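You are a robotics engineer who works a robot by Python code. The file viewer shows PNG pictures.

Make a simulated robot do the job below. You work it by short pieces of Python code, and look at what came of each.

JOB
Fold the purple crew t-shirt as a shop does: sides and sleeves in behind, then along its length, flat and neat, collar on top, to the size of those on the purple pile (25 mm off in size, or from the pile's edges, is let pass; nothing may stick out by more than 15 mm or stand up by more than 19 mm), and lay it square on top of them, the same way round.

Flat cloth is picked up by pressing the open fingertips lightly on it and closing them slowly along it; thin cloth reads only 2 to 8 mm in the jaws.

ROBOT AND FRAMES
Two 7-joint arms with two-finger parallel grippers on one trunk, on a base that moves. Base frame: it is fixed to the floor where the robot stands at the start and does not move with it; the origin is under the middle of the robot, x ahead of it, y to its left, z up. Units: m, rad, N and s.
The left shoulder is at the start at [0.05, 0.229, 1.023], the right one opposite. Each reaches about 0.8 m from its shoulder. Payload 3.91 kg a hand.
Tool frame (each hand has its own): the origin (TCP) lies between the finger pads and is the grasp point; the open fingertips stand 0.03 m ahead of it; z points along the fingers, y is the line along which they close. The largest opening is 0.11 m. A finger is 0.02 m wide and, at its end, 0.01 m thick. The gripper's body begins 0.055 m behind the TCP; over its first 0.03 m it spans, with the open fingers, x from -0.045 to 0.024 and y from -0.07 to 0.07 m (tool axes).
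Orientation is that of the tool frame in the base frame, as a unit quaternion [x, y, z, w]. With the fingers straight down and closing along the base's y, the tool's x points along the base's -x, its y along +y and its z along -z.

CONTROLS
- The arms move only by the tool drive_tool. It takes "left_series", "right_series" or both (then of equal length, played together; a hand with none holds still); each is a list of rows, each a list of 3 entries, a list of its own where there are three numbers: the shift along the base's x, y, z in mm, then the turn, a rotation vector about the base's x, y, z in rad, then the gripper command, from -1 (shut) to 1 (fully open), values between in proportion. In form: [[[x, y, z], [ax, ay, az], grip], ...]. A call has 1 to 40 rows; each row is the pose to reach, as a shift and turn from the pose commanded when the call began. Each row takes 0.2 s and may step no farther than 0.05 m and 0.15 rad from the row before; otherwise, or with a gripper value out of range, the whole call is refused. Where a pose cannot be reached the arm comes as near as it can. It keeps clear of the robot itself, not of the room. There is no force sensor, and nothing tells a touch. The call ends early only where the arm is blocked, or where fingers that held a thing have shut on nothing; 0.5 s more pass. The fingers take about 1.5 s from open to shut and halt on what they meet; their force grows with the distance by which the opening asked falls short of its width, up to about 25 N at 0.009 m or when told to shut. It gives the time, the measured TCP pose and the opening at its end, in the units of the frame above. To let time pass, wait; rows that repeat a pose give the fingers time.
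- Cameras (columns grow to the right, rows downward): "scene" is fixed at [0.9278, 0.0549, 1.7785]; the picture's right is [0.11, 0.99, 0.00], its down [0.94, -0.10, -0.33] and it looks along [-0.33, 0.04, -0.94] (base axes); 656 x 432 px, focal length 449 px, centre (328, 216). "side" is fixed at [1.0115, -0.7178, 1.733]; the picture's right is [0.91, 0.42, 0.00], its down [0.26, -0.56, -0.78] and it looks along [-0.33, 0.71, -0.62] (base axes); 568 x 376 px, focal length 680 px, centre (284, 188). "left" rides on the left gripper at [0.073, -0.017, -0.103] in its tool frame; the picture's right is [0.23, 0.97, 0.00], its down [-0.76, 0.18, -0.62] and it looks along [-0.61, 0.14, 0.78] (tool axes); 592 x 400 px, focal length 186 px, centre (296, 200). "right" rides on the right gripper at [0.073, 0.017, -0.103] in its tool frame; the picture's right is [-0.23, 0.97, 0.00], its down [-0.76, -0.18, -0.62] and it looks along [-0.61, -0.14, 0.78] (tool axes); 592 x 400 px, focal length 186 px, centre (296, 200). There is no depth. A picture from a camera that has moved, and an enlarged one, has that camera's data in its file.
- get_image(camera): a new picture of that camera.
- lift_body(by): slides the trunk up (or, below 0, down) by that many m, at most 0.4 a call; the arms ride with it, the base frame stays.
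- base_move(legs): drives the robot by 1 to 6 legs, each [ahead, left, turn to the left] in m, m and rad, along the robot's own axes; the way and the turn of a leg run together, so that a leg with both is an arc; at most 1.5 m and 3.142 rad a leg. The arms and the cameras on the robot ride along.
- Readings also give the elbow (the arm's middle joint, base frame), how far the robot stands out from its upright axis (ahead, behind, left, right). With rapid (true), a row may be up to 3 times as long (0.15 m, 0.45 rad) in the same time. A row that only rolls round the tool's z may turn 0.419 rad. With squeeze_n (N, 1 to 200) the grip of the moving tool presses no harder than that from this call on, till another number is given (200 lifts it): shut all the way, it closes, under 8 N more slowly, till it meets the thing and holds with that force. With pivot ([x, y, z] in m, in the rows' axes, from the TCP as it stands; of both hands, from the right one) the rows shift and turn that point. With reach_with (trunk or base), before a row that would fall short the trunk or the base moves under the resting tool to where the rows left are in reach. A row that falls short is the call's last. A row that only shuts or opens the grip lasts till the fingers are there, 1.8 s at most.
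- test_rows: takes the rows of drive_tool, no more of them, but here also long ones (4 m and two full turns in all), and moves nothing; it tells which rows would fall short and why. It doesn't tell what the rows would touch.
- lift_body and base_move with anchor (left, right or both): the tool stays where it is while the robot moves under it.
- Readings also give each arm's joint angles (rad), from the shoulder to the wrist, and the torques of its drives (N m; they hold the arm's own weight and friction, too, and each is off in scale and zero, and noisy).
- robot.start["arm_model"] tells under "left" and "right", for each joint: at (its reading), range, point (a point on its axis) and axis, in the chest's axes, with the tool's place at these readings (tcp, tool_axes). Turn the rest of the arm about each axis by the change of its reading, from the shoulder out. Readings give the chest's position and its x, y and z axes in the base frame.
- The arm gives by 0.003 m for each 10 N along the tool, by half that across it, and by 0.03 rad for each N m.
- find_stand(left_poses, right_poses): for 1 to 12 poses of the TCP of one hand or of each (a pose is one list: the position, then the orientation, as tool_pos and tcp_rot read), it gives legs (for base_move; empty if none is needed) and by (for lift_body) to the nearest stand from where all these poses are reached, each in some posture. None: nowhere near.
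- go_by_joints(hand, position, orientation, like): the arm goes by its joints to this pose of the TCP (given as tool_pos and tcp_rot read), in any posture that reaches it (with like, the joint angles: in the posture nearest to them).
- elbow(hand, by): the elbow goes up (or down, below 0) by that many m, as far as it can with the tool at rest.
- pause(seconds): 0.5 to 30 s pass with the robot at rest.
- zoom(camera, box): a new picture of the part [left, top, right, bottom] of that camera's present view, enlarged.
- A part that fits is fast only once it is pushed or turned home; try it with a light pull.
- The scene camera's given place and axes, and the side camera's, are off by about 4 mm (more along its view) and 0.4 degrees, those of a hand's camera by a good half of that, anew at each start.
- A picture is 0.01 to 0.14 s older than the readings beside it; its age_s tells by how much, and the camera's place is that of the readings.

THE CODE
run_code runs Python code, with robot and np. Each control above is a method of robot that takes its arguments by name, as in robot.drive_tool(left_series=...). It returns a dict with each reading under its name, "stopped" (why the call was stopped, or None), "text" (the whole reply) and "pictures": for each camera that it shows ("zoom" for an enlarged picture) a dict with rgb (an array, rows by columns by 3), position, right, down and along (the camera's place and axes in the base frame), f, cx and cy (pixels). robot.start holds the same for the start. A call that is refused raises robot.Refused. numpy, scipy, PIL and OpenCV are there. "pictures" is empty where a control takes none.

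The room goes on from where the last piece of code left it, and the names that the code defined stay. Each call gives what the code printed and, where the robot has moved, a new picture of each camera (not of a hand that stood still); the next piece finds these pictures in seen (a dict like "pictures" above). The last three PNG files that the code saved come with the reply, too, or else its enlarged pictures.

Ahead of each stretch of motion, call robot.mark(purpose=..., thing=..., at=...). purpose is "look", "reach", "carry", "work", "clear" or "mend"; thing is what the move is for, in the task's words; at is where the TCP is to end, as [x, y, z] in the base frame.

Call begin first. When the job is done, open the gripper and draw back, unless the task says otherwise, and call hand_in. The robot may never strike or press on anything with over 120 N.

Request:
begin()

```text
The code runs in /workdir/runs/start0.
t: 0.0
left_tool_pos: [0.4128, 0.3134, 1.0643]
left_tcp_rot: [-0.002, 1.0, -0.001, 0.003]
left_width: 0.1099
left_joint angles: [-0.391, 2.304, 0.695, 1.676, 2.255, -1.646, 0.532]
left_joint torques: [8.79, 5.66, 5.01, -3.53, 0.01, -0.08, -0.03]
left_elbow: [0.1471, 0.451, 1.2169]
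right_tool_pos: [0.3386, -0.1009, 1.1037]
right_tcp_rot: [-0.001, 1.0, 0.001, -0.004]
right_width: 0.1099
right_joint angles: [2.513, 0.536, -1.812, 1.772, -0.73, 1.691, -1.958]
right_joint torques: [9.76, 0.06, 2.98, -4.47, 0.09, 0.02, 0.08]
right_elbow: [0.216, -0.371, 1.2441]
trunk travel left (down, up): [-0.243, 0.26]
robot x, y, heading: [-0.0022, -0.0002, 0.002]
stands out: [0.46, 0.3, 0.53, 0.43]
chest position: [0.0001, -0.0001, 1.0227]
chest axes: [[1.0, 0.0, 0.0], [0.0, 1.0, 0.0], [0.0, 0.0, 1.0]]
at 0 s; pictures: scene, right, left, side
```

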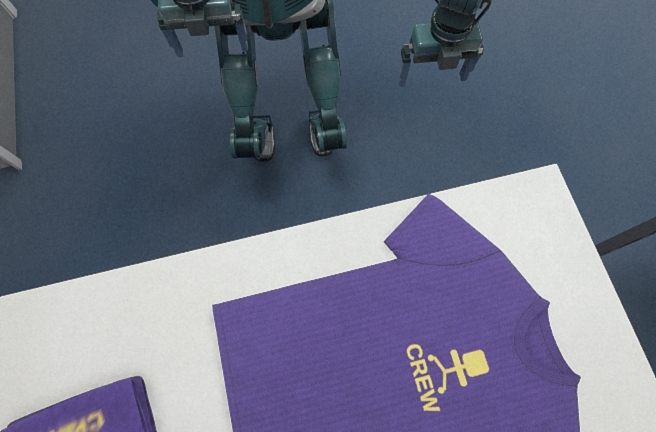

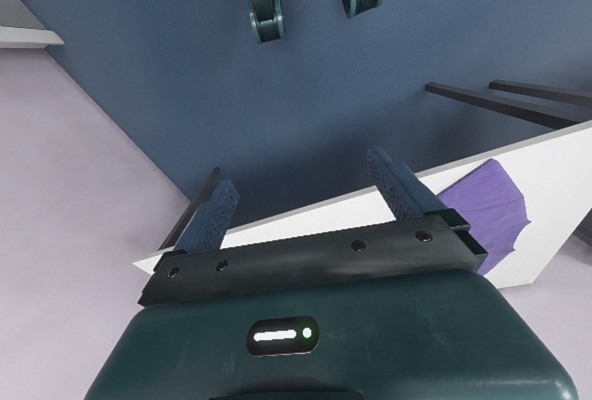

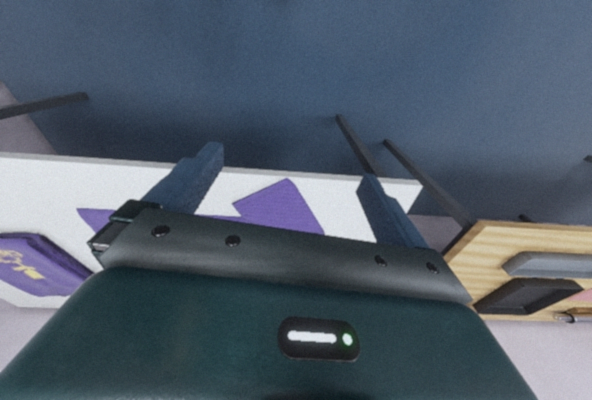

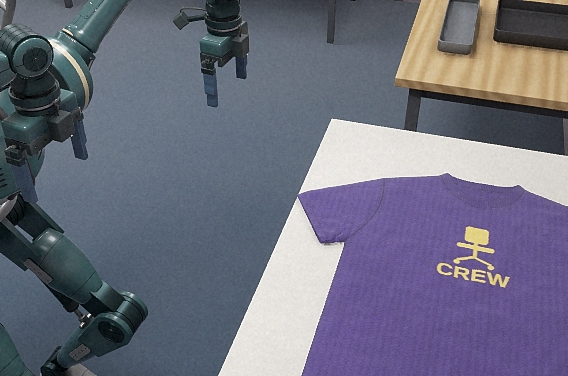

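```python
import numpy as np, json
from PIL import Image
print(robot.start.keys())
for k,v in robot.start.items():
    if k not in ('pictures','text'): print(k, v)
for c,p in robot.start['pictures'].items():
    print(c, {k:v for k,v in p.items() if k!='rgb'})
z1=robot.zoom(camera='scene', box=[0,300,220,432])
z2=robot.zoom(camera='scene', box=[330,160,656,432])
z3=robot.zoom(camera='side', box=[280,110,568,376])
for z in (z1,z2,z3):
    p=z['pictures']['zoom']; print(p['rgb'].shape,{k:v for k,v in p.items() if k!='rgb'})
```

```text
dict_keys(['stopped', 'text', 't', 'left_tool_pos', 'left_tcp_rot', 'left_width', 'left_joint angles', 'left_joint torques', 'left_elbow', 'right_tool_pos', 'right_tcp_rot', 'right_width', 'right_joint angles', 'right_joint torques', 'right_elbow', 'trunk travel left (down, up)', 'robot x, y, heading', 'stands out', 'chest position', 'chest axes', 'pictures', 'arm_model'])
stopped None
t 0.0
left_tool_pos [0.4128, 0.3134, 1.0643]
left_tcp_rot [-0.002, 1.0, -0.001, 0.003]
left_width 0.1099
left_joint angles [-0.391, 2.304, 0.695, 1.676, 2.255, -1.646, 0.532]
left_joint torques [8.79, 5.66, 5.01, -3.53, 0.01, -0.08, -0.03]
left_elbow [0.1471, 0.451, 1.2169]
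right_tool_pos [0.3386, -0.1009, 1.1037]
right_tcp_rot [-0.001, 1.0, 0.001, -0.004]
right_width 0.1099
right_joint angles [2.513, 0.536, -1.812, 1.772, -0.73, 1.691, -1.958]
right_joint torques [9.76, 0.06, 2.98, -4.47, 0.09, 0.02, 0.08]
right_elbow [0.216, -0.371, 1.2441]
trunk travel left (down, up) [-0.243, 0.26]
robot x, y, heading [-0.0022, -0.0002, 0.002]
stands out [0.46, 0.3, 0.53, 0.43]
chest position [0.0001, -0.0001, 1.0227]
chest axes [[1.0, 0.0, 0.0], [0.0, 1.0, 0.0], [0.0, 0.0, 1.0]]
arm_model {'left': {'at': [-0.39078, 2.30366, 0.69412, 1.67552, 2.25462, -1.64654, 0.53198], 'range': [[-1.15192, 2.96706], [-0.40143, 2.56563], [-2.56563, 2.56563], [0.03491, 2.51327], [-2.86234, 2.86234], [-2.00713, 2.00713], [-3.00197, 3.00197]], 'point': [[0.05, 0.1646, 0.0], [0.05, 0.229, 0.0], [0.0737, 0.2981, 0.0575], [0.1468, 0.4509, 0.1947], [0.2364, 0.4164, 0.2151], [0.4119, 0.3138, 0.2317], [0.4121, 0.3136, 0.1767]], 'axis': [[0.0, -1.0, 0.0], [0.9246, 0.0, -0.3809], [-0.2548, -0.7433, -0.6185], [0.3738, 0.5142, -0.7719], [-0.8603, 0.5033, -0.0813], [-0.5049, -0.8632, -0.001], [-0.0054, 0.002, 1.0]], 'slides': [False, False, False, False, False, False, False], 'tcp': [0.4129, 0.3134, 0.0417], 'tool_axes': [[-1.0, -0.0027, -0.0054], [-0.0027, 1.0, -0.002], [0.0054, -0.002, -1.0]]}, 'right': {'at': [2.51397, 0.53617, -1.81095, 1.77116, -0.73042, 1.69122, -1.95791], 'range': [[-1.15192, 2.96706], [-0.40143, 2.56563], [-2.56563, 2.56563], [0.03491, 2.51327], [-2.86234, 2.86234], [-2.00713, 2.00713], [-3.00197, 3.00197]], 'point': [[0.05, -0.1646, 0.0], [0.05, -0.229, 0.0], [0.0969, -0.2765, 0.0647], [0.2162, -0.3707, 0.221], [0.2639, -0.289, 0.247], [0.3401, -0.1014, 0.2711], [0.3397, -0.1013, 0.2161]], 'axis': [[0.0, -1.0, 0.0], [0.8095, 0.0, -0.5872], [0.5048, -0.5109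, 0.6959], [-0.7148, 0.2045, 0.6687], [0.3738, 0.9199, 0.1182], [-0.9268, 0.3755, 0.0084], [-0.0085, 0.0014, -1.0]], 'slides': [False, False, False, False, False, False, False], 'tcp': [0.3385, -0.1011, 0.0811], 'tool_axes': [[-1.0, -0.0021, 0.0085], [-0.0021, 1.0, 0.0014], [-0.0085, 0.0014, -1.0]]}}
scene {'position': array([0.9278, 0.0549, 1.7785]), 'right': array([0.1091, 0.994 , 0.    ]), 'down': array([ 0.9383, -0.1029, -0.3301]), 'along': array([-0.3281,  0.036 , -0.9439]), 'f': 449.4, 'cx': 328.0, 'cy': 216.0, 'age_s': 0.05}
right {'position': array([ 0.2651, -0.0844,  1.2083]), 'right': array([2.259e-01, 9.741e-01, 1.000e-04]), 'down': array([ 0.7672, -0.1779,  0.6162]), 'along': array([ 0.6004, -0.1391, -0.7875]), 'f': 186.1, 'cx': 296.0, 'cy': 200.0, 'age_s': 0.026}
left {'position': array([0.3408, 0.2965, 1.1665]), 'right': array([-0.2291,  0.9734, -0.0025]), 'down': array([0.7581, 0.18  , 0.6268]), 'along': array([ 0.6106,  0.1417, -0.7792]), 'f': 186.1, 'cx': 296.0, 'cy': 200.0, 'age_s': 0.02}
side {'position': array([ 1.0115, -0.7178,  1.733 ]), 'right': array([0.9074, 0.4202, 0.    ]), 'down': array([ 0.261 , -0.5636, -0.7838]), 'along': array([-0.3293,  0.7112, -0.621 ]), 'f': 680.4, 'cx': 284.0, 'cy': 188.0, 'age_s': 0.111}
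(432, 656, 3) {'position': array([0.9278, 0.0549, 1.7785]), 'right': array([0.1091, 0.994 , 0.    ]), 'down': array([ 0.9383, -0.1029, -0.3301]), 'along': array([-0.3281,  0.036 , -0.9439]), 'f': 1340.0, 'cx': 978.0, 'cy': -212.1, 'age_s': 0.05}
(432, 656, 3) {'position': array([0.9278, 0.0549, 1.7785]), 'right': array([0.1091, 0.994 , 0.    ]), 'down': array([ 0.9383, -0.1029, -0.3301]), 'along': array([-0.3281,  0.036 , -0.9439]), 'f': 713.8, 'cx': 135.1, 'cy': 88.9, 'age_s': 0.05}
(376, 568, 3) {'position': array([ 1.0115, -0.7178,  1.733 ]), 'right': array([0.9074, 0.4202, 0.    ]), 'down': array([ 0.261 , -0.5636, -0.7838]), 'along': array([-0.3293,  0.7112, -0.621 ]), 'f': 961.7, 'cx': 166.6, 'cy': 110.3, 'age_s': 0.111}
at 0 s; pictures: 002_zoom.png, 003_zoom.png, 004_zoom.png
```

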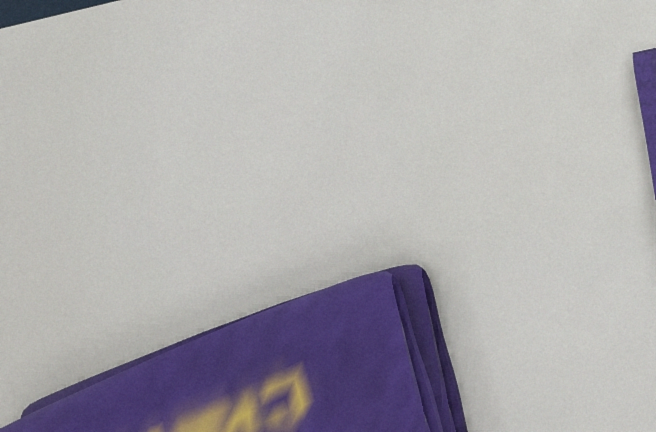

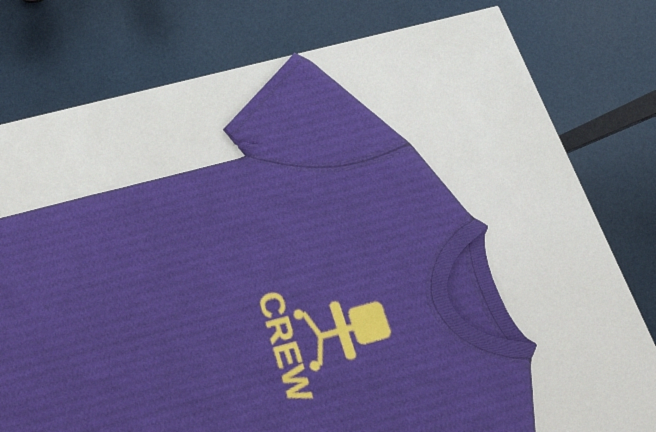

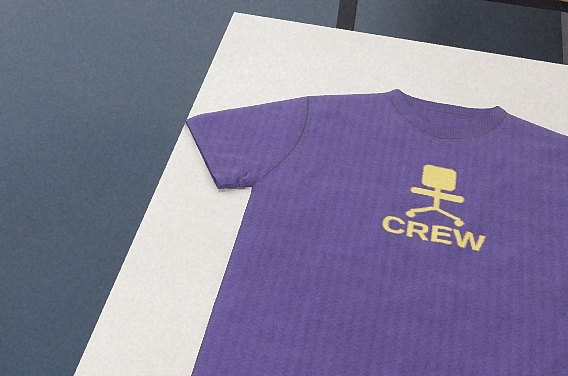

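```python
z1=robot.zoom(camera='left', box=[0,190,160,330])
z2=robot.zoom(camera='left', box=[0,100,592,400])
z3=robot.zoom(camera='right', box=[400,110,592,310])
for z in (z1,z2,z3):
    p=z['pictures']['zoom']; print(p['rgb'].shape,{k:v for k,v in p.items() if k!='rgb'})
```

```text
(400, 592, 3) {'position': array([0.3408, 0.2965, 1.1665]), 'right': array([-0.2291,  0.9734, -0.0025]), 'down': array([0.7581, 0.18  , 0.6268]), 'along': array([ 0.6106,  0.1417, -0.7792]), 'f': 531.8, 'cx': 845.7, 'cy': 28.6, 'age_s': 0.02}
(400, 592, 3) {'position': array([0.3408, 0.2965, 1.1665]), 'right': array([-0.2291,  0.9734, -0.0025]), 'down': array([0.7581, 0.18  , 0.6268]), 'along': array([ 0.6106,  0.1417, -0.7792]), 'f': 186.1, 'cx': 296.0, 'cy': 200.0, 'age_s': 0.02}
(400, 592, 3) {'position': array([ 0.2651, -0.0844,  1.2083]), 'right': array([2.259e-01, 9.741e-01, 1.000e-04]), 'down': array([ 0.7672, -0.1779,  0.6162]), 'along': array([ 0.6004, -0.1391, -0.7875]), 'f': 372.2, 'cx': 0.0, 'cy': 180.0, 'age_s': 0.026}
at 0 s; pictures: 005_zoom.png, 006_zoom.png, 007_zoom.png
```

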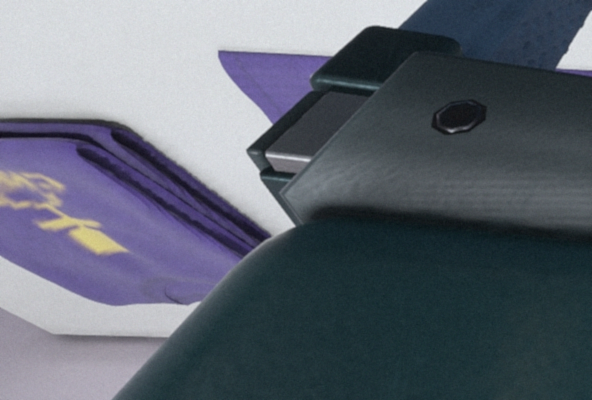

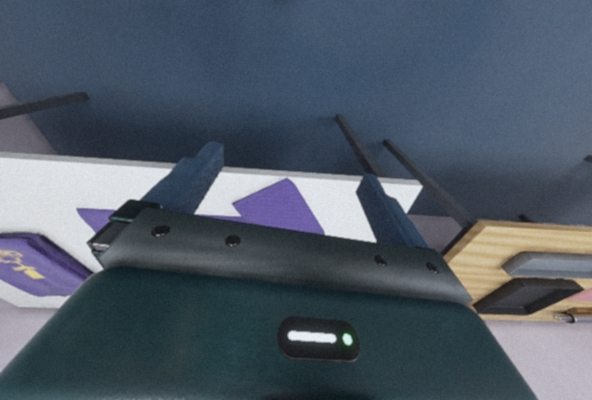

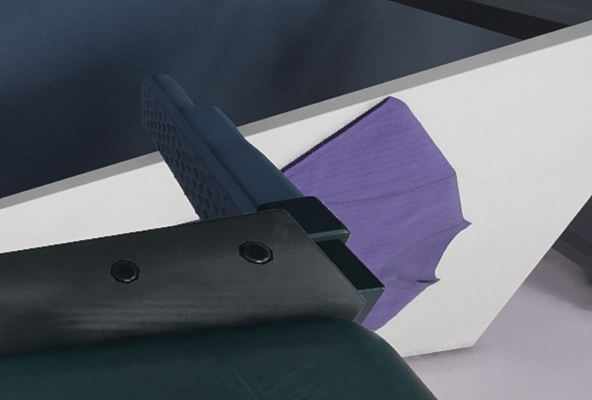

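```python
import cv2
from scipy.spatial.transform import Rotation as Rot
P0={c:dict(p) for c,p in robot.start['pictures'].items()}
def ray(p,u,v):
    d=np.array(p['along'])+np.array(p['right'])*(u-p['cx'])/p['f']+np.array(p['down'])*(v-p['cy'])/p['f']
    return np.array(p['position']),d/np.linalg.norm(d)
def onz(p,u,v,z):
    o,d=ray(p,u,v); return o+d*(z-o[2])/d[2]
def proj(p,X):
    X=np.asarray(X)-np.array(p['position']); w=X@np.array(p['along'])
    return np.stack([p['cx']+p['f']*(X@np.array(p['right']))/w,p['cy']+p['f']*(X@np.array(p['down']))/w],-1)
def tri(obs):
    A=np.zeros((3,3));b=np.zeros(3)
    for p,u,v in obs:
        o,d=ray(p,u,v);M=np.eye(3)-np.outer(d,d);A+=M;b+=M@o
    X=np.linalg.solve(A,b)
    return X,[np.round(proj(p,X)-[u,v],1) for p,u,v in obs]
sc,sd,lf,rt=P0['scene'],P0['side'],P0['left'],P0['right']
print('corner',tri([(sc,556,164),(sd,332,119.5)]), tri([(sc,556,164),(sd,332,119.5),(lf,421,184)]))
print('sleeve tip',tri([(sc,430,194),(sd,298,195)]), tri([(sc,430,194),(sd,298,195),(lf,287,178),(rt,494,158.5)]))
print('sleeve low',tri([(sc,384.5,241.5),(sd,321,243)]), tri([(sc,384.5,241.5),(sd,321,243),(lf,233,204)]))
print('collar1',tri([(sc,549.5,302),(sd,446,173.5)]))
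print('collar2',tri([(sc,580.5,377),(sd,520,185.5)]))
print('head',tri([(sc,475,362.5),(sd,476.5,236)]))
print('hem',tri([(sc,212.5,305.5),(lf,77,208)]))
```

```text
corner (array([0.51412365, 0.64999467, 0.80274156]), [array([-0.3, -1.1]), array([1. , 0.4])]) (array([0.51435045, 0.64700884, 0.80094915]), [array([-1.8, -0.5]), array([0.6, 1.6]), array([2.7, 1.4])])
sleeve tip (array([0.55954711, 0.334465  , 0.80558609]), [array([-0.2, -0.8]), array([0.8, 0.3])]) (array([0.56114772, 0.32968919, 0.80699684]), [array([-1.9, -0.1]), array([0.6, 1.3]), array([ 1.3, -1.2]), array([2.6, 1.5])])
sleeve low (array([0.66364128, 0.21091534, 0.80970319]), [array([-0.1, -0.6]), array([0.6, 0.2])]) (array([0.66495618, 0.21038713, 0.81241833]), [array([-0.1, -0.3]), array([ 1.2, -0.4]), array([-0.4, -0.7])])
collar1 (array([0.83309341, 0.54227755, 0.80824632]), [array([-0.6, -1.5]), array([1.6, 0.3])])
collar2 (array([0.98962187, 0.56186318, 0.81244234]), [array([-0.3, -0.6]), array([0.6, 0. ])])
head (array([0.93906327, 0.35486826, 0.81524694]), [array([-0.2, -0.5]), array([0.6, 0.1])])
hem (array([ 0.76769691, -0.17224339,  0.81562552]), [array([0.8, 0.5]), array([-1.1, -0.3])])
at 0 s; pictures: none, as the robot has not moved
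```

```python
def topdown(p,z,xr,yr,s=0.002,grid=0.1):
    xs=np.arange(xr[0],xr[1],s); ys=np.arange(yr[0],yr[1],s)
    X,Y=np.meshgrid(xs,ys,indexing='ij')
    W=np.stack([X,Y,np.full_like(X,z)],-1)
    uv=proj(p,W).astype(np.float32)
    w=(W-np.array(p['position']))@np.array(p['along'])
    uv[w<0.01]=-100
    im=cv2.remap(np.ascontiguousarray(p['rgb']),uv[...,0]-0.5,uv[...,1]-0.5,cv2.INTER_CUBIC)
    if grid:
        for x in np.arange(np.ceil(xr[0]/grid)*grid,xr[1],grid):
            r=int(round((x-xr[0])/s)); cv2.line(im,(0,r),(im.shape[1],r),(0,200,0),1); cv2.putText(im,'%.2f'%x,(2,r-2),0,0.4,(255,0,0),1)
        for y in np.arange(np.ceil(yr[0]/grid)*grid,yr[1],grid):
            c=int(round((y-yr[0])/s)); cv2.line(im,(c,0),(c,im.shape[0]),(0,200,0),1); cv2.putText(im,'%.2f'%y,(c+2,12),0,0.4,(255,0,0),1)
    return im
Image.fromarray(topdown(sc,0.806,(0.4,1.5),(-1.0,0.9))).save('a.png')
Image.fromarray(topdown(lf,0.806,(0.4,1.7),(-1.2,0.9))).save('b.png')
Image.fromarray(topdown(rt,0.806,(0.4,1.7),(-1.2,0.9))).save('c.png')
```

```text
at 0 s; pictures: a.png, b.png, c.png
```

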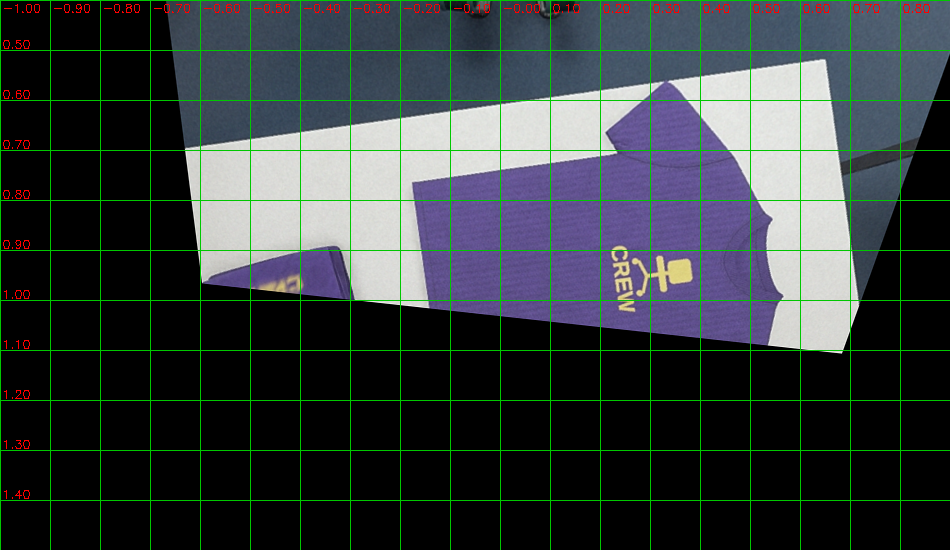

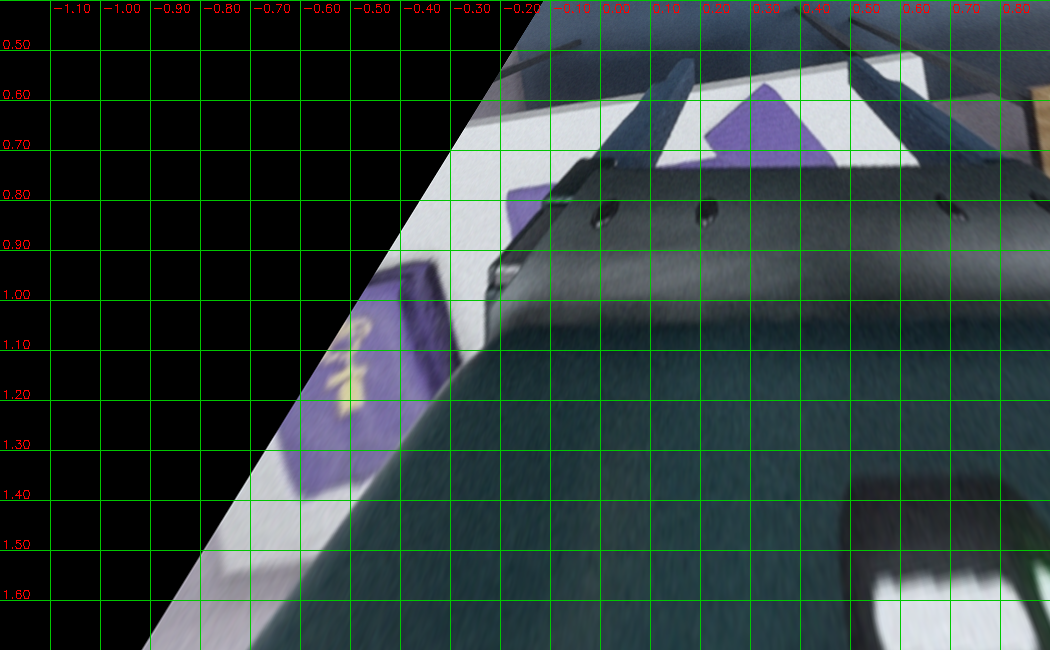

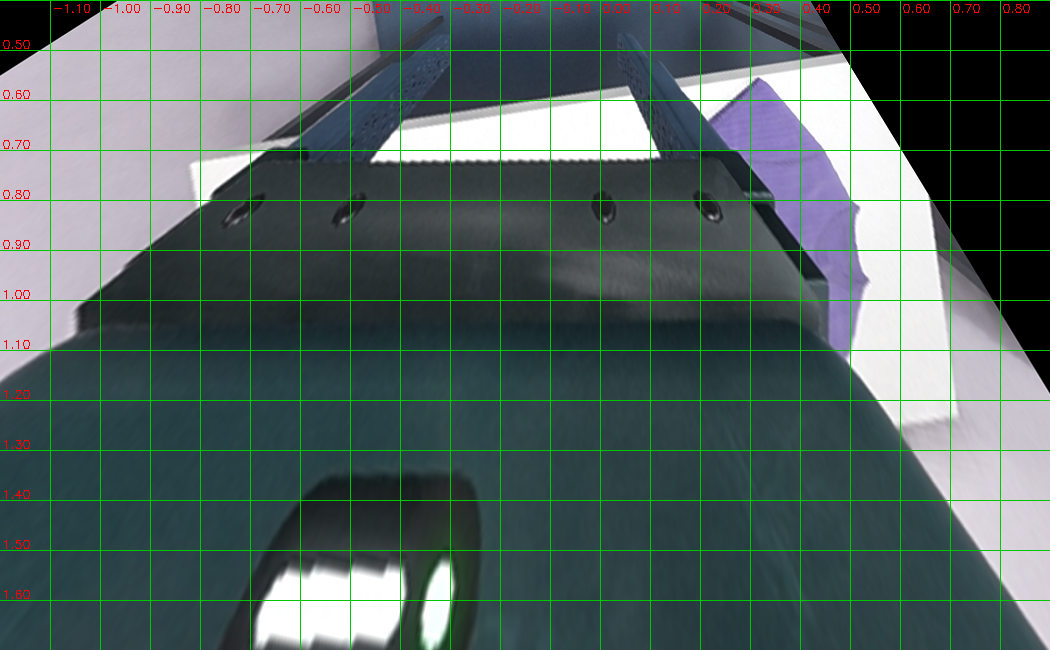

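```python
z1=robot.zoom(camera='scene', box=[180,285,290,357])
z2=robot.zoom(camera='side', box=[285,185,380,255])
z3=robot.zoom(camera='left', box=[0,225,120,315])
```

```text
at 0 s; pictures: 008_zoom.png, 009_zoom.png, 010_zoom.png
```

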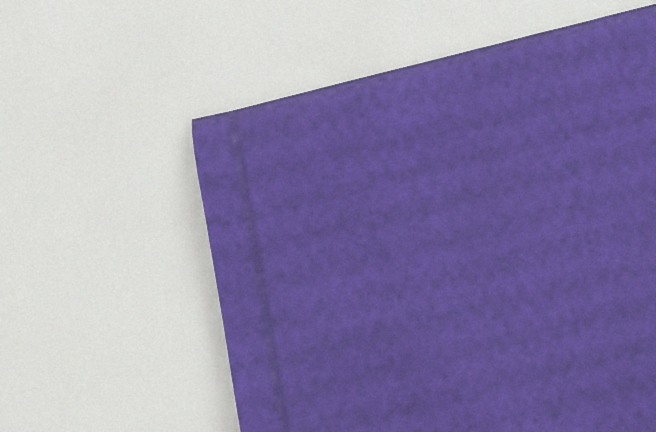

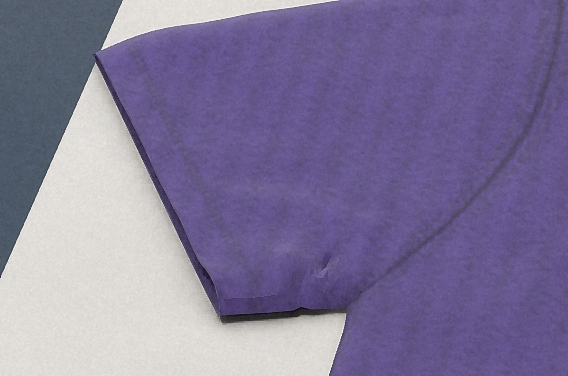

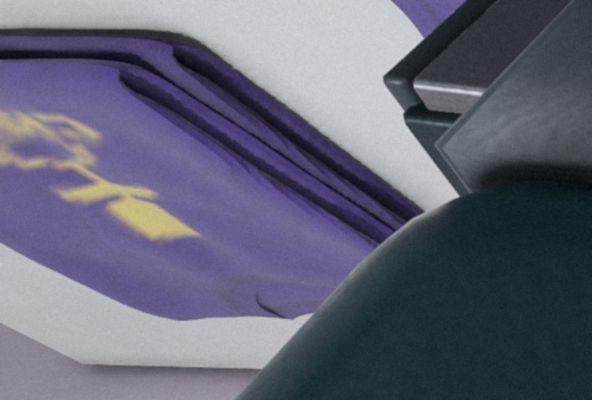

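```python
z1=robot.zoom(camera='scene', box=[140,0,420,185])
z2=robot.zoom(camera='side', box=[0,0,300,376])
z3=robot.zoom(camera='side', box=[160,0,300,115])
```

```text
at 0 s; pictures: 011_zoom.png, 012_zoom.png, 013_zoom.png
```

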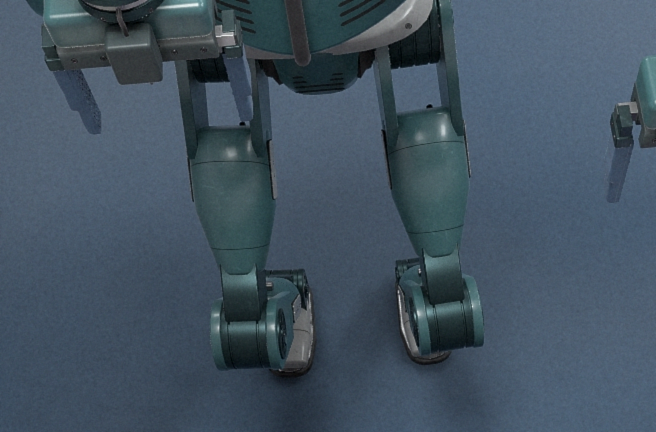

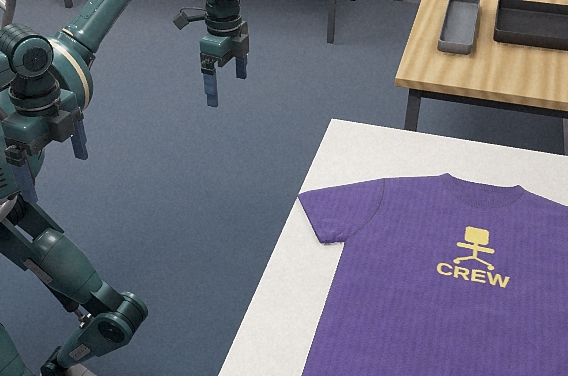

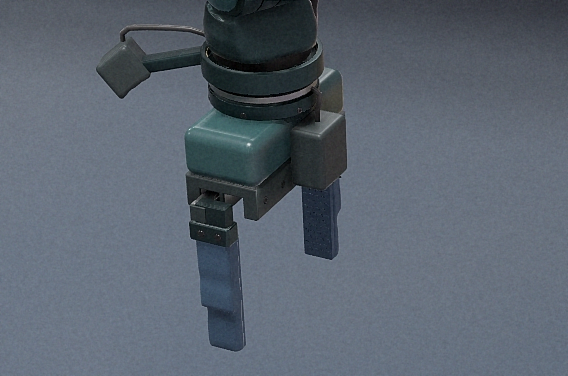

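```python
za=robot.zoom(camera='scene', box=[60,355,170,432])['pictures']['zoom']
zb=robot.zoom(camera='left', box=[0,225,100,292])['pictures']['zoom']
for p in (za,zb): print({k:v for k,v in p.items() if k!='rgb'})
print('knee L',tri([(sc,328,128),(sd,131,308)]))
print('knee R',tri([(sc,245,140),(sd,110,331)]))
```

```text
{'position': array([0.9278, 0.0549, 1.7785]), 'right': array([0.1091, 0.994 , 0.    ]), 'down': array([ 0.9383, -0.1029, -0.3301]), 'along': array([-0.3281,  0.036 , -0.9439]), 'f': 2521.3, 'cx': 1523.0, 'cy': -779.8, 'age_s': 0.05}
{'position': array([0.3408, 0.2965, 1.1665]), 'right': array([-0.2291,  0.9734, -0.0025]), 'down': array([0.7581, 0.18  , 0.6268]), 'along': array([ 0.6106,  0.1417, -0.7792]), 'f': 1101.8, 'cx': 1752.3, 'cy': -146.3, 'age_s': 0.02}
knee L (array([0.19056383, 0.13848314, 0.48195621]), [array([0.8, 4.7]), array([-5.2, -3.5])])
knee R (array([ 0.34808242, -0.09608886,  0.7320485 ]), [array([1.2, 5.9]), array([-6.8, -4.5])])
at 0 s; pictures: 014_zoom.png, 015_zoom.png
```

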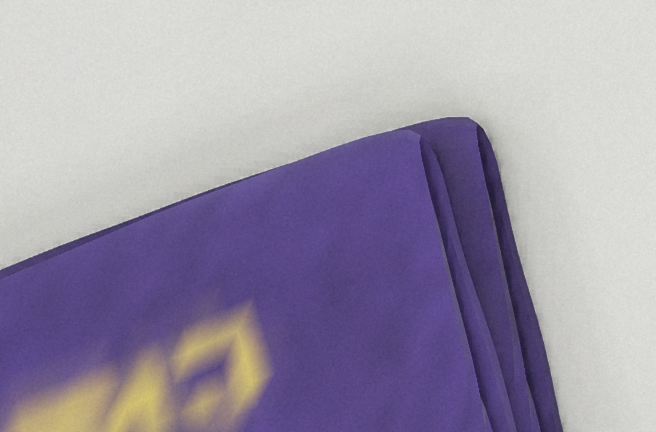

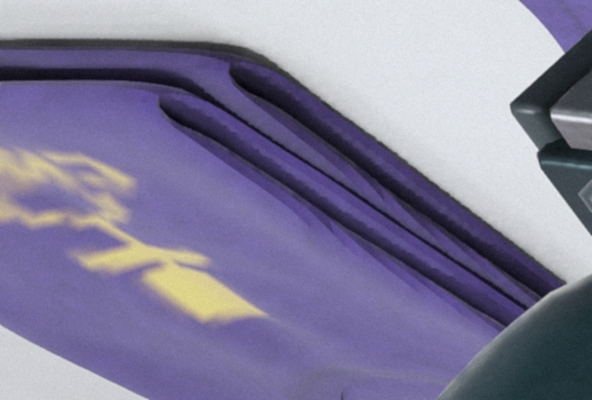

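```python
print('top fold corner',tri([(za,420,135),(zb,160,105)]))
print('low fold corner',tri([(za,477,126),(zb,230,72)]))
print('C top',tri([(za,250,305),(zb,105,160)]))
print('C top2',tri([(za,268,375),(zb,133,186)]))
zl=robot.zoom(camera='left', box=[0,215,130,320])['pictures']['zoom']
Image.fromarray(topdown(zl,0.865,(0.75,1.45),(-0.8,-0.1),s=0.001,grid=0.05)).save('a.png')
zs=robot.zoom(camera='scene', box=[0,330,180,432])['pictures']['zoom']
Image.fromarray(topdown(zs,0.865,(0.75,1.45),(-0.8,-0.1),s=0.001,grid=0.05)).save('b.png')
```

```text
top fold corner (array([ 0.89943586, -0.32266054,  0.84929972]), [array([9.9, 6.6]), array([-14.4,  -2. ])])
low fold corner (array([ 0.89747073, -0.31140928,  0.82962596]), [array([7.9, 5.2]), array([-11. ,  -1.8])])
C top (array([ 0.94957171, -0.37416089,  0.85210394]), [array([17.7, 11.5]), array([-24.4,  -2.7])])
C top2 (array([ 0.97012378, -0.3694691 ,  0.85265718]), [array([9.8, 6.3]), array([-12.7,  -1.4])])
at 0 s; pictures: a.png, b.png
```

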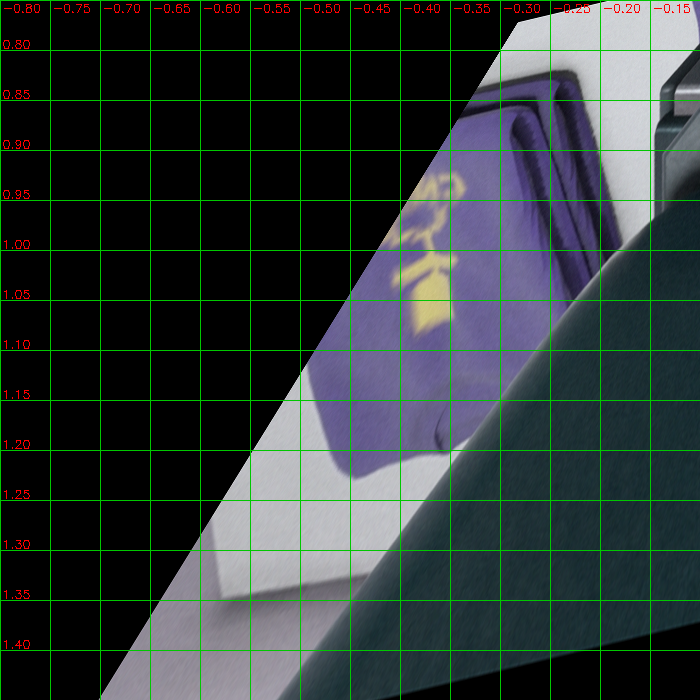

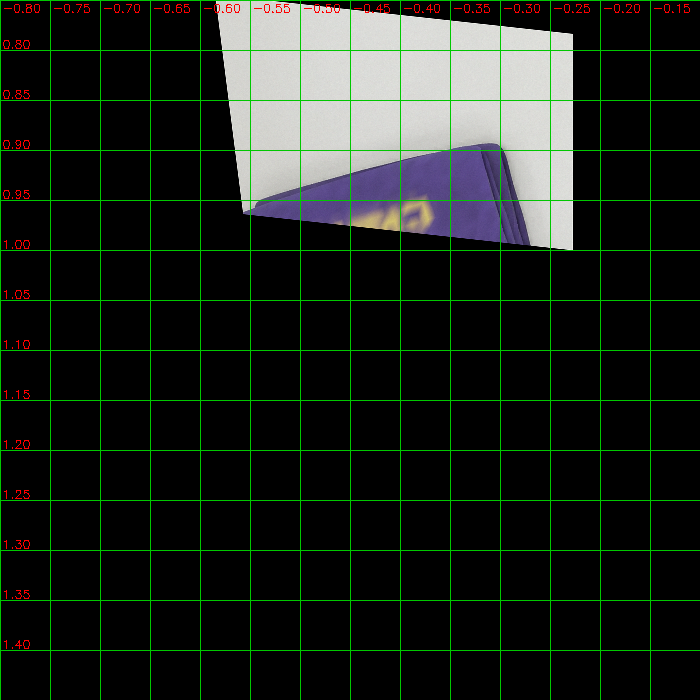

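```python
za=robot.zoom(camera='scene', box=[190,0,370,118])['pictures']['zoom']
zb=robot.zoom(camera='side', box=[0,20,200,230])['pictures']['zoom']
zc=robot.zoom(camera='side', box=[0,170,200,376])['pictures']['zoom']
print('knee R',tri([(sc,245,140),(rt,267,15)]))
```

```text
knee R (array([ 0.15392105, -0.1461676 ,  0.42230285]), [array([-0.7,  0.1]), array([ 0.7, -0.4])])
at 0 s; pictures: 018_zoom.png, 019_zoom.png, 020_zoom.png
```

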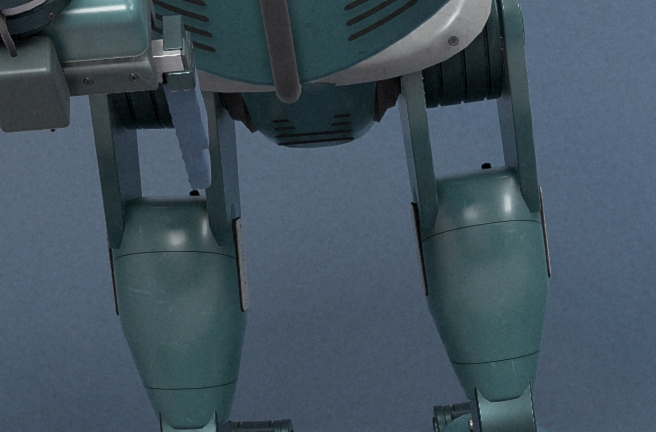

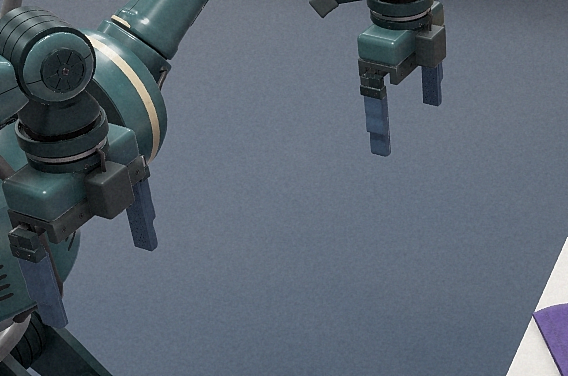

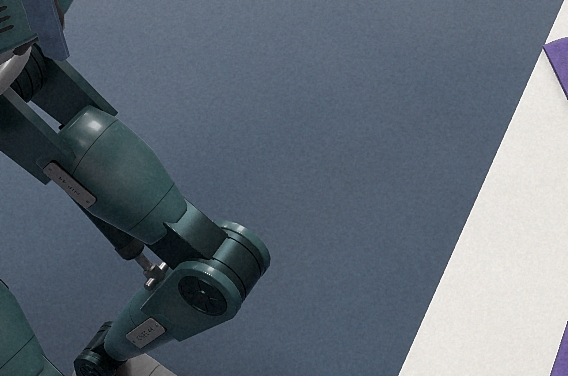

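```python
ZT=0.804
# near edge fit
g=sc['rgb'].astype(float).mean(2)
pts=[]
for u in list(range(5,415,10))+list(range(445,552,8)):
    v0=int(296-(296-164)*u/556)
    col=g[v0-8:v0+9,u]; lo=col[:3].mean(); hi=col[-3:].mean()
    if hi<150: continue
    e=v0+9-np.clip((col-lo)/(hi-lo),0,1).sum()
    pts.append(onz(sc,u+0.5,e,ZT))
pts=np.array(pts); k=np.polyfit(pts[:,1],pts[:,0],1); TH=-np.arctan(k[0])
print(np.degrees(TH),k,np.std(pts[:,0]-np.polyval(k,pts[:,1])))
EU=np.array([np.cos(TH),np.sin(TH),0]); EV=np.array([-np.sin(TH),np.cos(TH),0]); EZ=np.array([0,0,1.])
U0=k[1]*np.cos(TH)
def W(u,v,z): return EU*(u+U0)+EV*v+EZ*z
def T(X): X=np.asarray(X); return np.array([X@EU-U0,X@EV,X[2]])
print('U0',U0)
def tdT(ps,z,ur,vr,s=0.001,grid=0.05,lab=True):
    # picture: up = away from the robot, left = robot's left
    if isinstance(ps,dict): ps=[ps]
    us=np.arange(ur[1],ur[0],-s); vs=np.arange(vr[1],vr[0],-s)
    U,V=np.meshgrid(us,vs,indexing='ij')
    Wd=(U[...,None]+U0)*EU+V[...,None]*EV+z*EZ
    out=np.zeros(U.shape+(3,),np.uint8)
    for p in ps:
        uv=proj(p,Wd).astype(np.float32); w=(Wd-np.array(p['position']))@np.array(p['along'])
        h,wd=p['rgb'].shape[:2]
        ok=(w>0.01)&(uv[...,0]>1)&(uv[...,0]<wd-1)&(uv[...,1]>1)&(uv[...,1]<h-1)
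        im=cv2.remap(np.ascontiguousarray(p['rgb']),uv[...,0]-0.5,uv[...,1]-0.5,cv2.INTER_CUBIC)
        out[ok]=im[ok]
    if grid:
        ov=out.copy()
        for x in np.arange(np.ceil(ur[0]/grid-1e-6)*grid,ur[1],grid):
            r=int(round((ur[1]-x)/s)); cv2.line(ov,(0,r),(out.shape[1],r),(0,220,0),1)
        for y in np.arange(np.ceil(vr[0]/grid-1e-6)*grid,vr[1],grid):
            c=int(round((vr[1]-y)/s)); cv2.line(ov,(c,0),(c,out.shape[0]),(0,220,0),1)
        out=cv2.addWeighted(ov,0.4,out,0.6,0)
        for x in np.arange(np.ceil(ur[0]/grid-1e-6)*grid,ur[1],grid):
            r=int(round((ur[1]-x)/s)); cv2.putText(out,'%.2f'%x,(2,r-2),0,0.4,(255,0,0),1)
        for y in np.arange(np.ceil(vr[0]/grid-1e-6)*grid,vr[1],grid):
            c=int(round((vr[1]-y)/s)); cv2.putText(out,'%.2f'%y,(c+2,12),0,0.4,(255,0,0),1)
    return out
def Z(cam,box): return robot.zoom(camera=cam,box=[int(b) for b in box])['pictures']['zoom']
def tiles(cam,box,nx,ny):
    l,t,r,b=box; out=[]
    for i in range(nx):
        for j in range(ny):
            out.append(Z(cam,[max(l,l+(r-l)*i/nx-2),max(t,t+(b-t)*j/ny-2),min(r,l+(r-l)*(i+1)/nx+2),min(b,t+(b-t)*(j+1)/ny+2)]))
    return out
def save(im,n): Image.fromarray(im).save(n)
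sc0=tiles('scene',[0,150,656,432],3,2)
save(tdT(sc0,0.809,(-0.05,0.65),(-0.5,0.6)),'a.png')
sd0=tiles('side',[200,100,568,376],2,2)
save(tdT(sd0,0.809,(-0.05,0.65),(-0.5,0.6)),'b.png')
```

```text
7.937309857203869 [-0.13942525  0.60678006] 0.0002480285379272803
U0 0.6009669567751139
at 0 s; pictures: a.png, b.png
```

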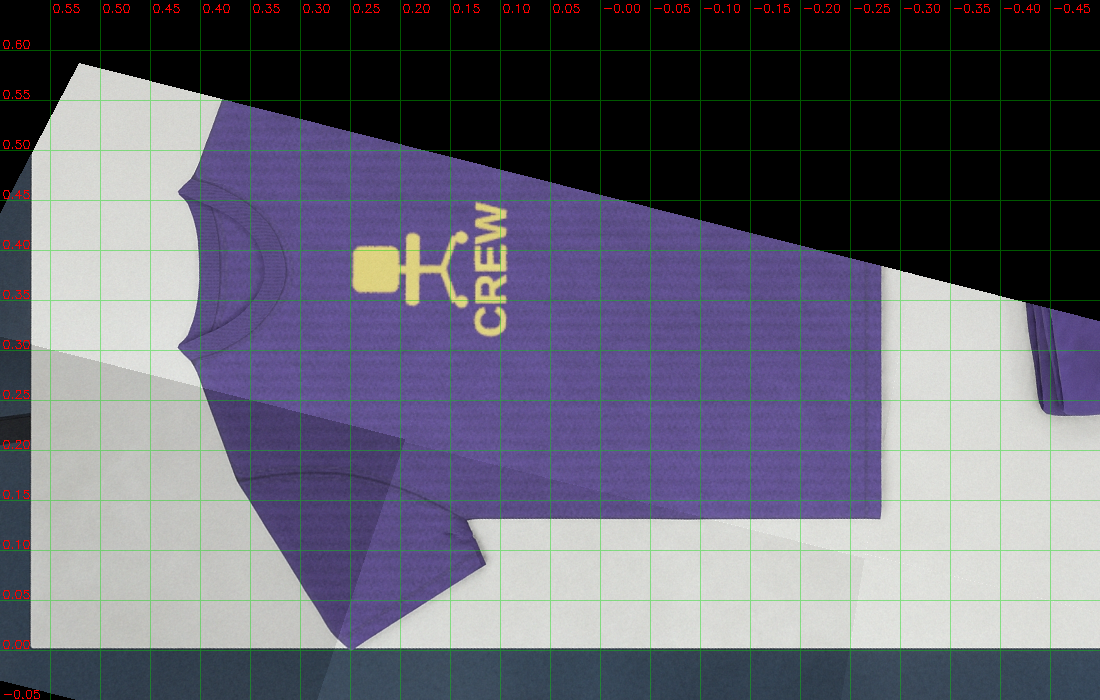

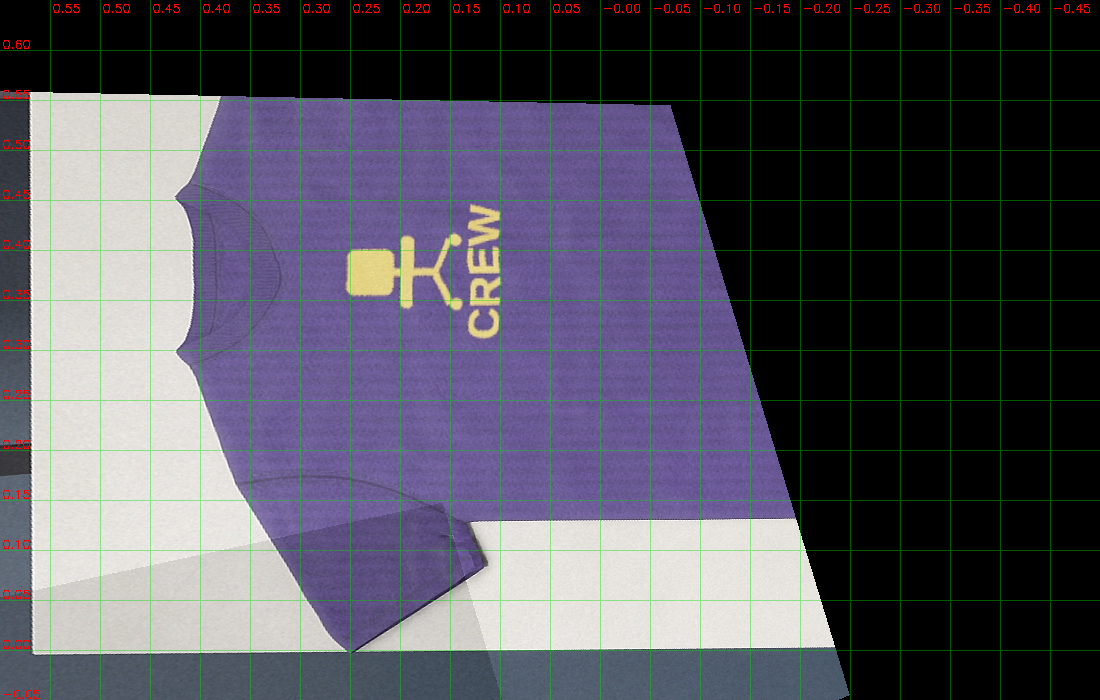

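```python
from scipy.optimize import least_squares
AM=robot.start['arm_model']
def fk(h,q):
    m=AM[h]; R=np.eye(3); t=np.zeros(3); pts=[]
    for i in range(7):
        a=np.array(m['axis'][i]); a=a/np.linalg.norm(a); p=np.array(m['point'][i])
        pts.append(R@p+t)
        Ri=Rot.from_rotvec(a*(q[i]-m['at'][i])).as_matrix()
        t=R@(p-Ri@p)+t; R=R@Ri
    return R@np.array(m['tcp'])+t, R@np.array(m['tool_axes']).T, np.array(pts)
RD=np.array([[-1,0,0],[0,1,0],[0,0,-1.]])
def ori(yaw,tilt=0,roll=0,frame=None):
    # yaw about vertical from default (deg, table frame); tilt: fingers lean toward +u; roll: fingers lean toward +v
    th=TH if frame is None else frame
    return Rot.from_euler('z',th).as_matrix()@Rot.from_euler('x',np.radians(roll)).as_matrix()@Rot.from_euler('y',-np.radians(tilt)).as_matrix()@Rot.from_euler('z',np.radians(yaw)).as_matrix()@RD
def ik(h,p,R,q0,w=0.02):
    lo,hi=np.array(AM[h]['range']).T; q0=np.clip(q0,lo+0.031,hi-0.031)
    def f(q):
        P,Rr,_=fk(h,q); return np.r_[(P-p)*10,Rot.from_matrix(Rr@R.T).as_rotvec()*2,w*(q-q0)]
    s=least_squares(f,q0,bounds=(lo+0.03,hi-0.03)); P,Rr,pts=fk(h,s.x)
    return s.x,np.linalg.norm(P-p),np.linalg.norm(Rot.from_matrix(Rr@R.T).as_rotvec()),pts[3]
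def path_check(h,q,poses,stand):
    # poses: (u,v,ztcp,yaw,tilt); stand: (u,v,zchest)
    for ps in poses:
        st=stand if len(ps)==5 else ps[5]
        p=np.array(ps[:3])-np.array(st); R=ori(ps[3],ps[4],frame=0)
        for _ in range(3): q,e,er,el=ik(h,p,R,q)
        print(h,ps,'err %.3f %.2f'%(e,er),np.round(q,2),'elbow',np.round(el,2))
    return q
qL=np.array(AM['left']['at']); qR=np.array(AM['right']['at'])
s1=(-0.32,0.048,1.023); s2=(-0.32,0.048,1.27); s3=(-0.22,0.048,1.10)
for h,q,v,yaw in (('left',qL,0.362,-90),('left',qL,0.362,90),('right',qR,-0.265,-90)):
    path_check(h,q,[(0.15,v,1.05,yaw/2,0,s1),(0.25,v,0.95,yaw,0,s1),(0.25,v,0.835,yaw,0,s1),(0.15,v,1.1,yaw,0,s1),(0.05,v,1.38,yaw,0,s2),(0.0,v,1.38,yaw,0,s2),(0.25,v,1.1,yaw,0,s2),(0.25,v,1.1,yaw,0,s3),(0.49,v,0.85,yaw,30,s3)],None)
```

```text
left (0.15, 0.362, 1.05, -45.0, 0, (-0.32, 0.048, 1.023)) err 0.000 0.00 [-0.62  2.37  0.82  1.47  2.19 -1.65 -0.32] elbow [0.2  0.43 0.18]
left (0.25, 0.362, 0.95, -90, 0, (-0.32, 0.048, 1.023)) err 0.000 0.00 [-1.02  2.53  0.91  1.11  2.11 -1.51 -1.24] elbow [0.28 0.39 0.13]
left (0.25, 0.362, 0.835, -90, 0, (-0.32, 0.048, 1.023)) err 0.002 0.01 [-1.12  2.54  0.72  1.22  2.15 -1.19 -1.23] elbow [0.29 0.39 0.1 ]
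left (0.15, 0.362, 1.1, -90, 0, (-0.32, 0.048, 1.023)) err 0.000 0.00 [-0.56  2.46  0.79  1.33  2.27 -1.74 -1.17] elbow [0.19 0.41 0.2 ]
left (0.05, 0.362, 1.38, -90, 0, (-0.32, 0.048, 1.27)) err 0.000 0.00 [-0.28  2.29  0.79  1.63  2.31 -1.86 -1.01] elbow [0.12 0.45 0.2 ]
left (0.0, 0.362, 1.38, -90, 0, (-0.32, 0.048, 1.27)) err 0.000 0.00 [-0.15  2.19  0.79  1.79  2.35 -1.91 -0.91] elbow [0.09 0.47 0.19]
left (0.25, 0.362, 1.1, -90, 0, (-0.32, 0.048, 1.27)) err 0.000 0.00 [-1.11  2.54  0.76  1.19  2.14 -1.26 -1.23] elbow [0.29 0.39 0.1 ]
left (0.25, 0.362, 1.1, -90, 0, (-0.22, 0.048, 1.1)) err 0.000 0.00 [-0.63  2.35  0.78  1.53  2.18 -1.58 -1.09] elbow [0.2  0.44 0.18]
left (0.49, 0.362, 0.85, -90, 30, (-0.22, 0.048, 1.1)) err 0.069 0.12 [-1.12  2.54  0.5   1.32  1.87 -0.37 -0.99] elbow [0.29 0.4  0.1 ]
left (0.15, 0.362, 1.05, 45.0, 0, (-0.32, 0.048, 1.023)) err 0.000 0.00 [-0.5   2.48  0.58  1.46  2.35 -1.54  1.16] elbow [0.19 0.41 0.21]
left (0.25, 0.362, 0.95, 90, 0, (-0.32, 0.048, 1.023)) err 0.000 0.00 [-1.01  2.54  0.89  1.11  2.12 -1.5   1.89] elbow [0.28 0.39 0.13]
left (0.25, 0.362, 0.835, 90, 0, (-0.32, 0.048, 1.023)) err 0.002 0.01 [-1.12  2.54  0.72  1.22  2.15 -1.19  1.91] elbow [0.29 0.39 0.1 ]
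left (0.15, 0.362, 1.1, 90, 0, (-0.32, 0.048, 1.023)) err 0.000 0.00 [-0.56  2.46  0.79  1.33  2.27 -1.74  1.97] elbow [0.19 0.41 0.2 ]
left (0.05, 0.362, 1.38, 90, 0, (-0.32, 0.048, 1.27)) err 0.000 0.00 [-0.28  2.29  0.79  1.63  2.31 -1.86  2.14] elbow [0.12 0.45 0.2 ]
left (0.0, 0.362, 1.38, 90, 0, (-0.32, 0.048, 1.27)) err 0.000 0.00 [-0.15  2.19  0.79  1.79  2.35 -1.91  2.23] elbow [0.09 0.47 0.19]
left (0.25, 0.362, 1.1, 90, 0, (-0.32, 0.048, 1.27)) err 0.000 0.00 [-1.12  2.54  0.76  1.19  2.14 -1.26  1.91] elbow [0.29 0.39 0.1 ]
left (0.25, 0.362, 1.1, 90, 0, (-0.22, 0.048, 1.1)) err 0.000 0.00 [-0.63  2.35  0.78  1.52  2.18 -1.58  2.05] elbow [0.2  0.44 0.18]
left (0.49, 0.362, 0.85, 90, 30, (-0.22, 0.048, 1.1)) err 0.069 0.12 [-1.12  2.54  0.5   1.32  1.87 -0.37  2.15] elbow [0.29 0.4  0.1 ]
right (0.15, -0.265, 1.05, -45.0, 0, (-0.32, 0.048, 1.023)) err 0.000 0.00 [ 2.42  0.82 -2.15  1.47 -1.04  1.73 -1.84] elbow [ 0.21 -0.44  0.16]
right (0.25, -0.265, 0.95, -90, 0, (-0.32, 0.048, 1.023)) err 0.000 0.00 [ 2.13  0.61 -2.25  1.11 -1.02  1.5  -1.24] elbow [ 0.28 -0.39  0.13]
right (0.25, -0.265, 0.835, -90, 0, (-0.32, 0.048, 1.023)) err 0.000 0.00 [ 1.96  0.64 -2.29  1.2  -1.08  1.26 -1.2 ] elbow [ 0.29 -0.4   0.08]
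right (0.15, -0.265, 1.1, -90, 0, (-0.32, 0.048, 1.023)) err 0.000 0.00 [ 2.51  0.73 -2.2   1.33 -0.96  1.8  -1.12] elbow [ 0.2  -0.42  0.19]
right (0.05, -0.265, 1.38, -90, 0, (-0.32, 0.048, 1.27)) err 0.000 0.00 [ 2.75  0.91 -2.18  1.63 -0.89  1.93 -0.94] elbow [ 0.14 -0.46  0.18]
right (0.0, -0.265, 1.38, -90, 0, (-0.32, 0.048, 1.27)) err 0.000 0.00 [ 2.87  1.01 -2.17  1.79 -0.84  1.98 -0.84] elbow [ 0.11 -0.48  0.17]
right (0.25, -0.265, 1.1, -90, 0, (-0.32, 0.048, 1.27)) err 0.000 0.00 [ 1.98  0.64 -2.27  1.19 -1.09  1.3  -1.2 ] elbow [ 0.29 -0.4   0.09]
right (0.25, -0.265, 1.1, -90, 0, (-0.22, 0.048, 1.1)) err 0.000 0.00 [ 2.43  0.83 -2.23  1.53 -1.04  1.64 -1.05] elbow [ 0.2  -0.45  0.16]
right (0.49, -0.265, 0.85, -90, 30, (-0.22, 0.048, 1.1)) err 0.000 0.00 [ 1.66  0.47 -2.22  0.8  -1.23  0.7  -1.26] elbow [ 0.33 -0.35  0.01]
at 0 s; pictures: none, as the robot has not moved
```

```python
ST=dict(robot.start)
CMD={}
def upd(r,reset=()):
    global ST
    ST=r
    for h in reset:
        CMD[h]=[np.array(r[h+'_tool_pos']),Rot.from_quat(r[h+'_tcp_rot']).as_matrix(),CMD[h][2] if h in CMD else 1.0]
    return r
upd(robot.start,('left','right'))
def show(r=None):
    r=r or ST
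    b=r['robot x, y, heading']
    print('t',r['t'],'stopped',r['stopped'],'base',np.round(T([b[0],b[1],r['chest position'][2]]),3),'hd %.1f'%np.degrees(b[2]-TH))
    for h in ('left','right'):
        print(h,np.round(T(r[h+'_tool_pos']),4),'cmd',np.round(T(CMD[h][0]),4),'w',r[h+'_width'],'q',r[h+'_joint angles'],'tq',r[h+'_joint torques'])
def leg_to(u,v,hd=0.0):
    b=ST['robot x, y, heading']; d=W(u,v,0)[:2]-np.array(b[:2]); c,s=np.cos(b[2]),np.sin(b[2])
    d=np.array([c*d[0]+s*d[1],-s*d[0]+c*d[1]]); th=TH+np.radians(hd)-b[2]
    if abs(th)>1e-4:
        V=np.array([[np.sin(th),-(1-np.cos(th))],[1-np.cos(th),np.sin(th)]])/th; d=np.linalg.solve(V,d)
    return [float(d[0]),float(d[1]),float(th)]
lg=leg_to(-0.32,0.048); print(lg)
robot.mark(purpose='reach',thing='purple crew t-shirt',at=W(0.25,-0.265,0.835).tolist())
r=upd(robot.base_move(legs=[lg]),('left','right')); show(); print(r['text'])
```

```text
[0.27946391808649607, 0.06715101298138276, 0.13653219075920847]
t 2.1 stopped None base [-0.316  0.051  1.023] hd -0.4
left [0.0959 0.3604 1.0645] cmd [0.0959 0.3604 1.0645] w 0.1099 q [-0.391, 2.304, 0.695, 1.676, 2.255, -1.646, 0.532] tq [9.27, 5.63, 5.04, -3.26, -0.03, 0.0, 0.0]
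right [ 0.0206 -0.054   1.1038] cmd [ 0.0206 -0.054   1.1038] w 0.1099 q [2.513, 0.536, -1.812, 1.772, -0.73, 1.691, -1.958] tq [10.32, 0.16, 2.8, -3.75, -0.01, -0.04, 0.13]
t: 2.1
left_tool_pos: [0.6404, 0.4532, 1.0645]
left_tcp_rot: [-0.07, 0.998, -0.001, 0.002]
left_width: 0.1099
left_joint angles: [-0.391, 2.304, 0.695, 1.676, 2.255, -1.646, 0.532]
left_joint torques: [9.27, 5.63, 5.04, -3.26, -0.03, 0.0, 0.0]
left_elbow: [0.358, 0.5532, 1.2168]
right_tool_pos: [0.6231, 0.0324, 1.1038]
right_tcp_rot: [-0.069, 0.998, 0.0, -0.005]
right_width: 0.1099
right_joint angles: [2.513, 0.536, -1.812, 1.772, -0.73, 1.691, -1.958]
right_joint torques: [10.32, 0.16, 2.8, -3.75, -0.01, -0.04, 0.13]
right_elbow: [0.5389, -0.251, 1.2439]
trunk travel left (down, up): [-0.243, 0.26]
robot x, y, heading: [0.2753, 0.0896, 0.132]
stands out: [0.46, 0.3, 0.52, 0.43]
chest position: [0.2741, 0.0866, 1.0228]
chest axes: [[0.9907, 0.1359, 0.0002], [-0.1359, 0.9907, 0.0001], [-0.0001, -0.0001, 1.0]]
at 2 s; pictures: scene, right, left, side
```

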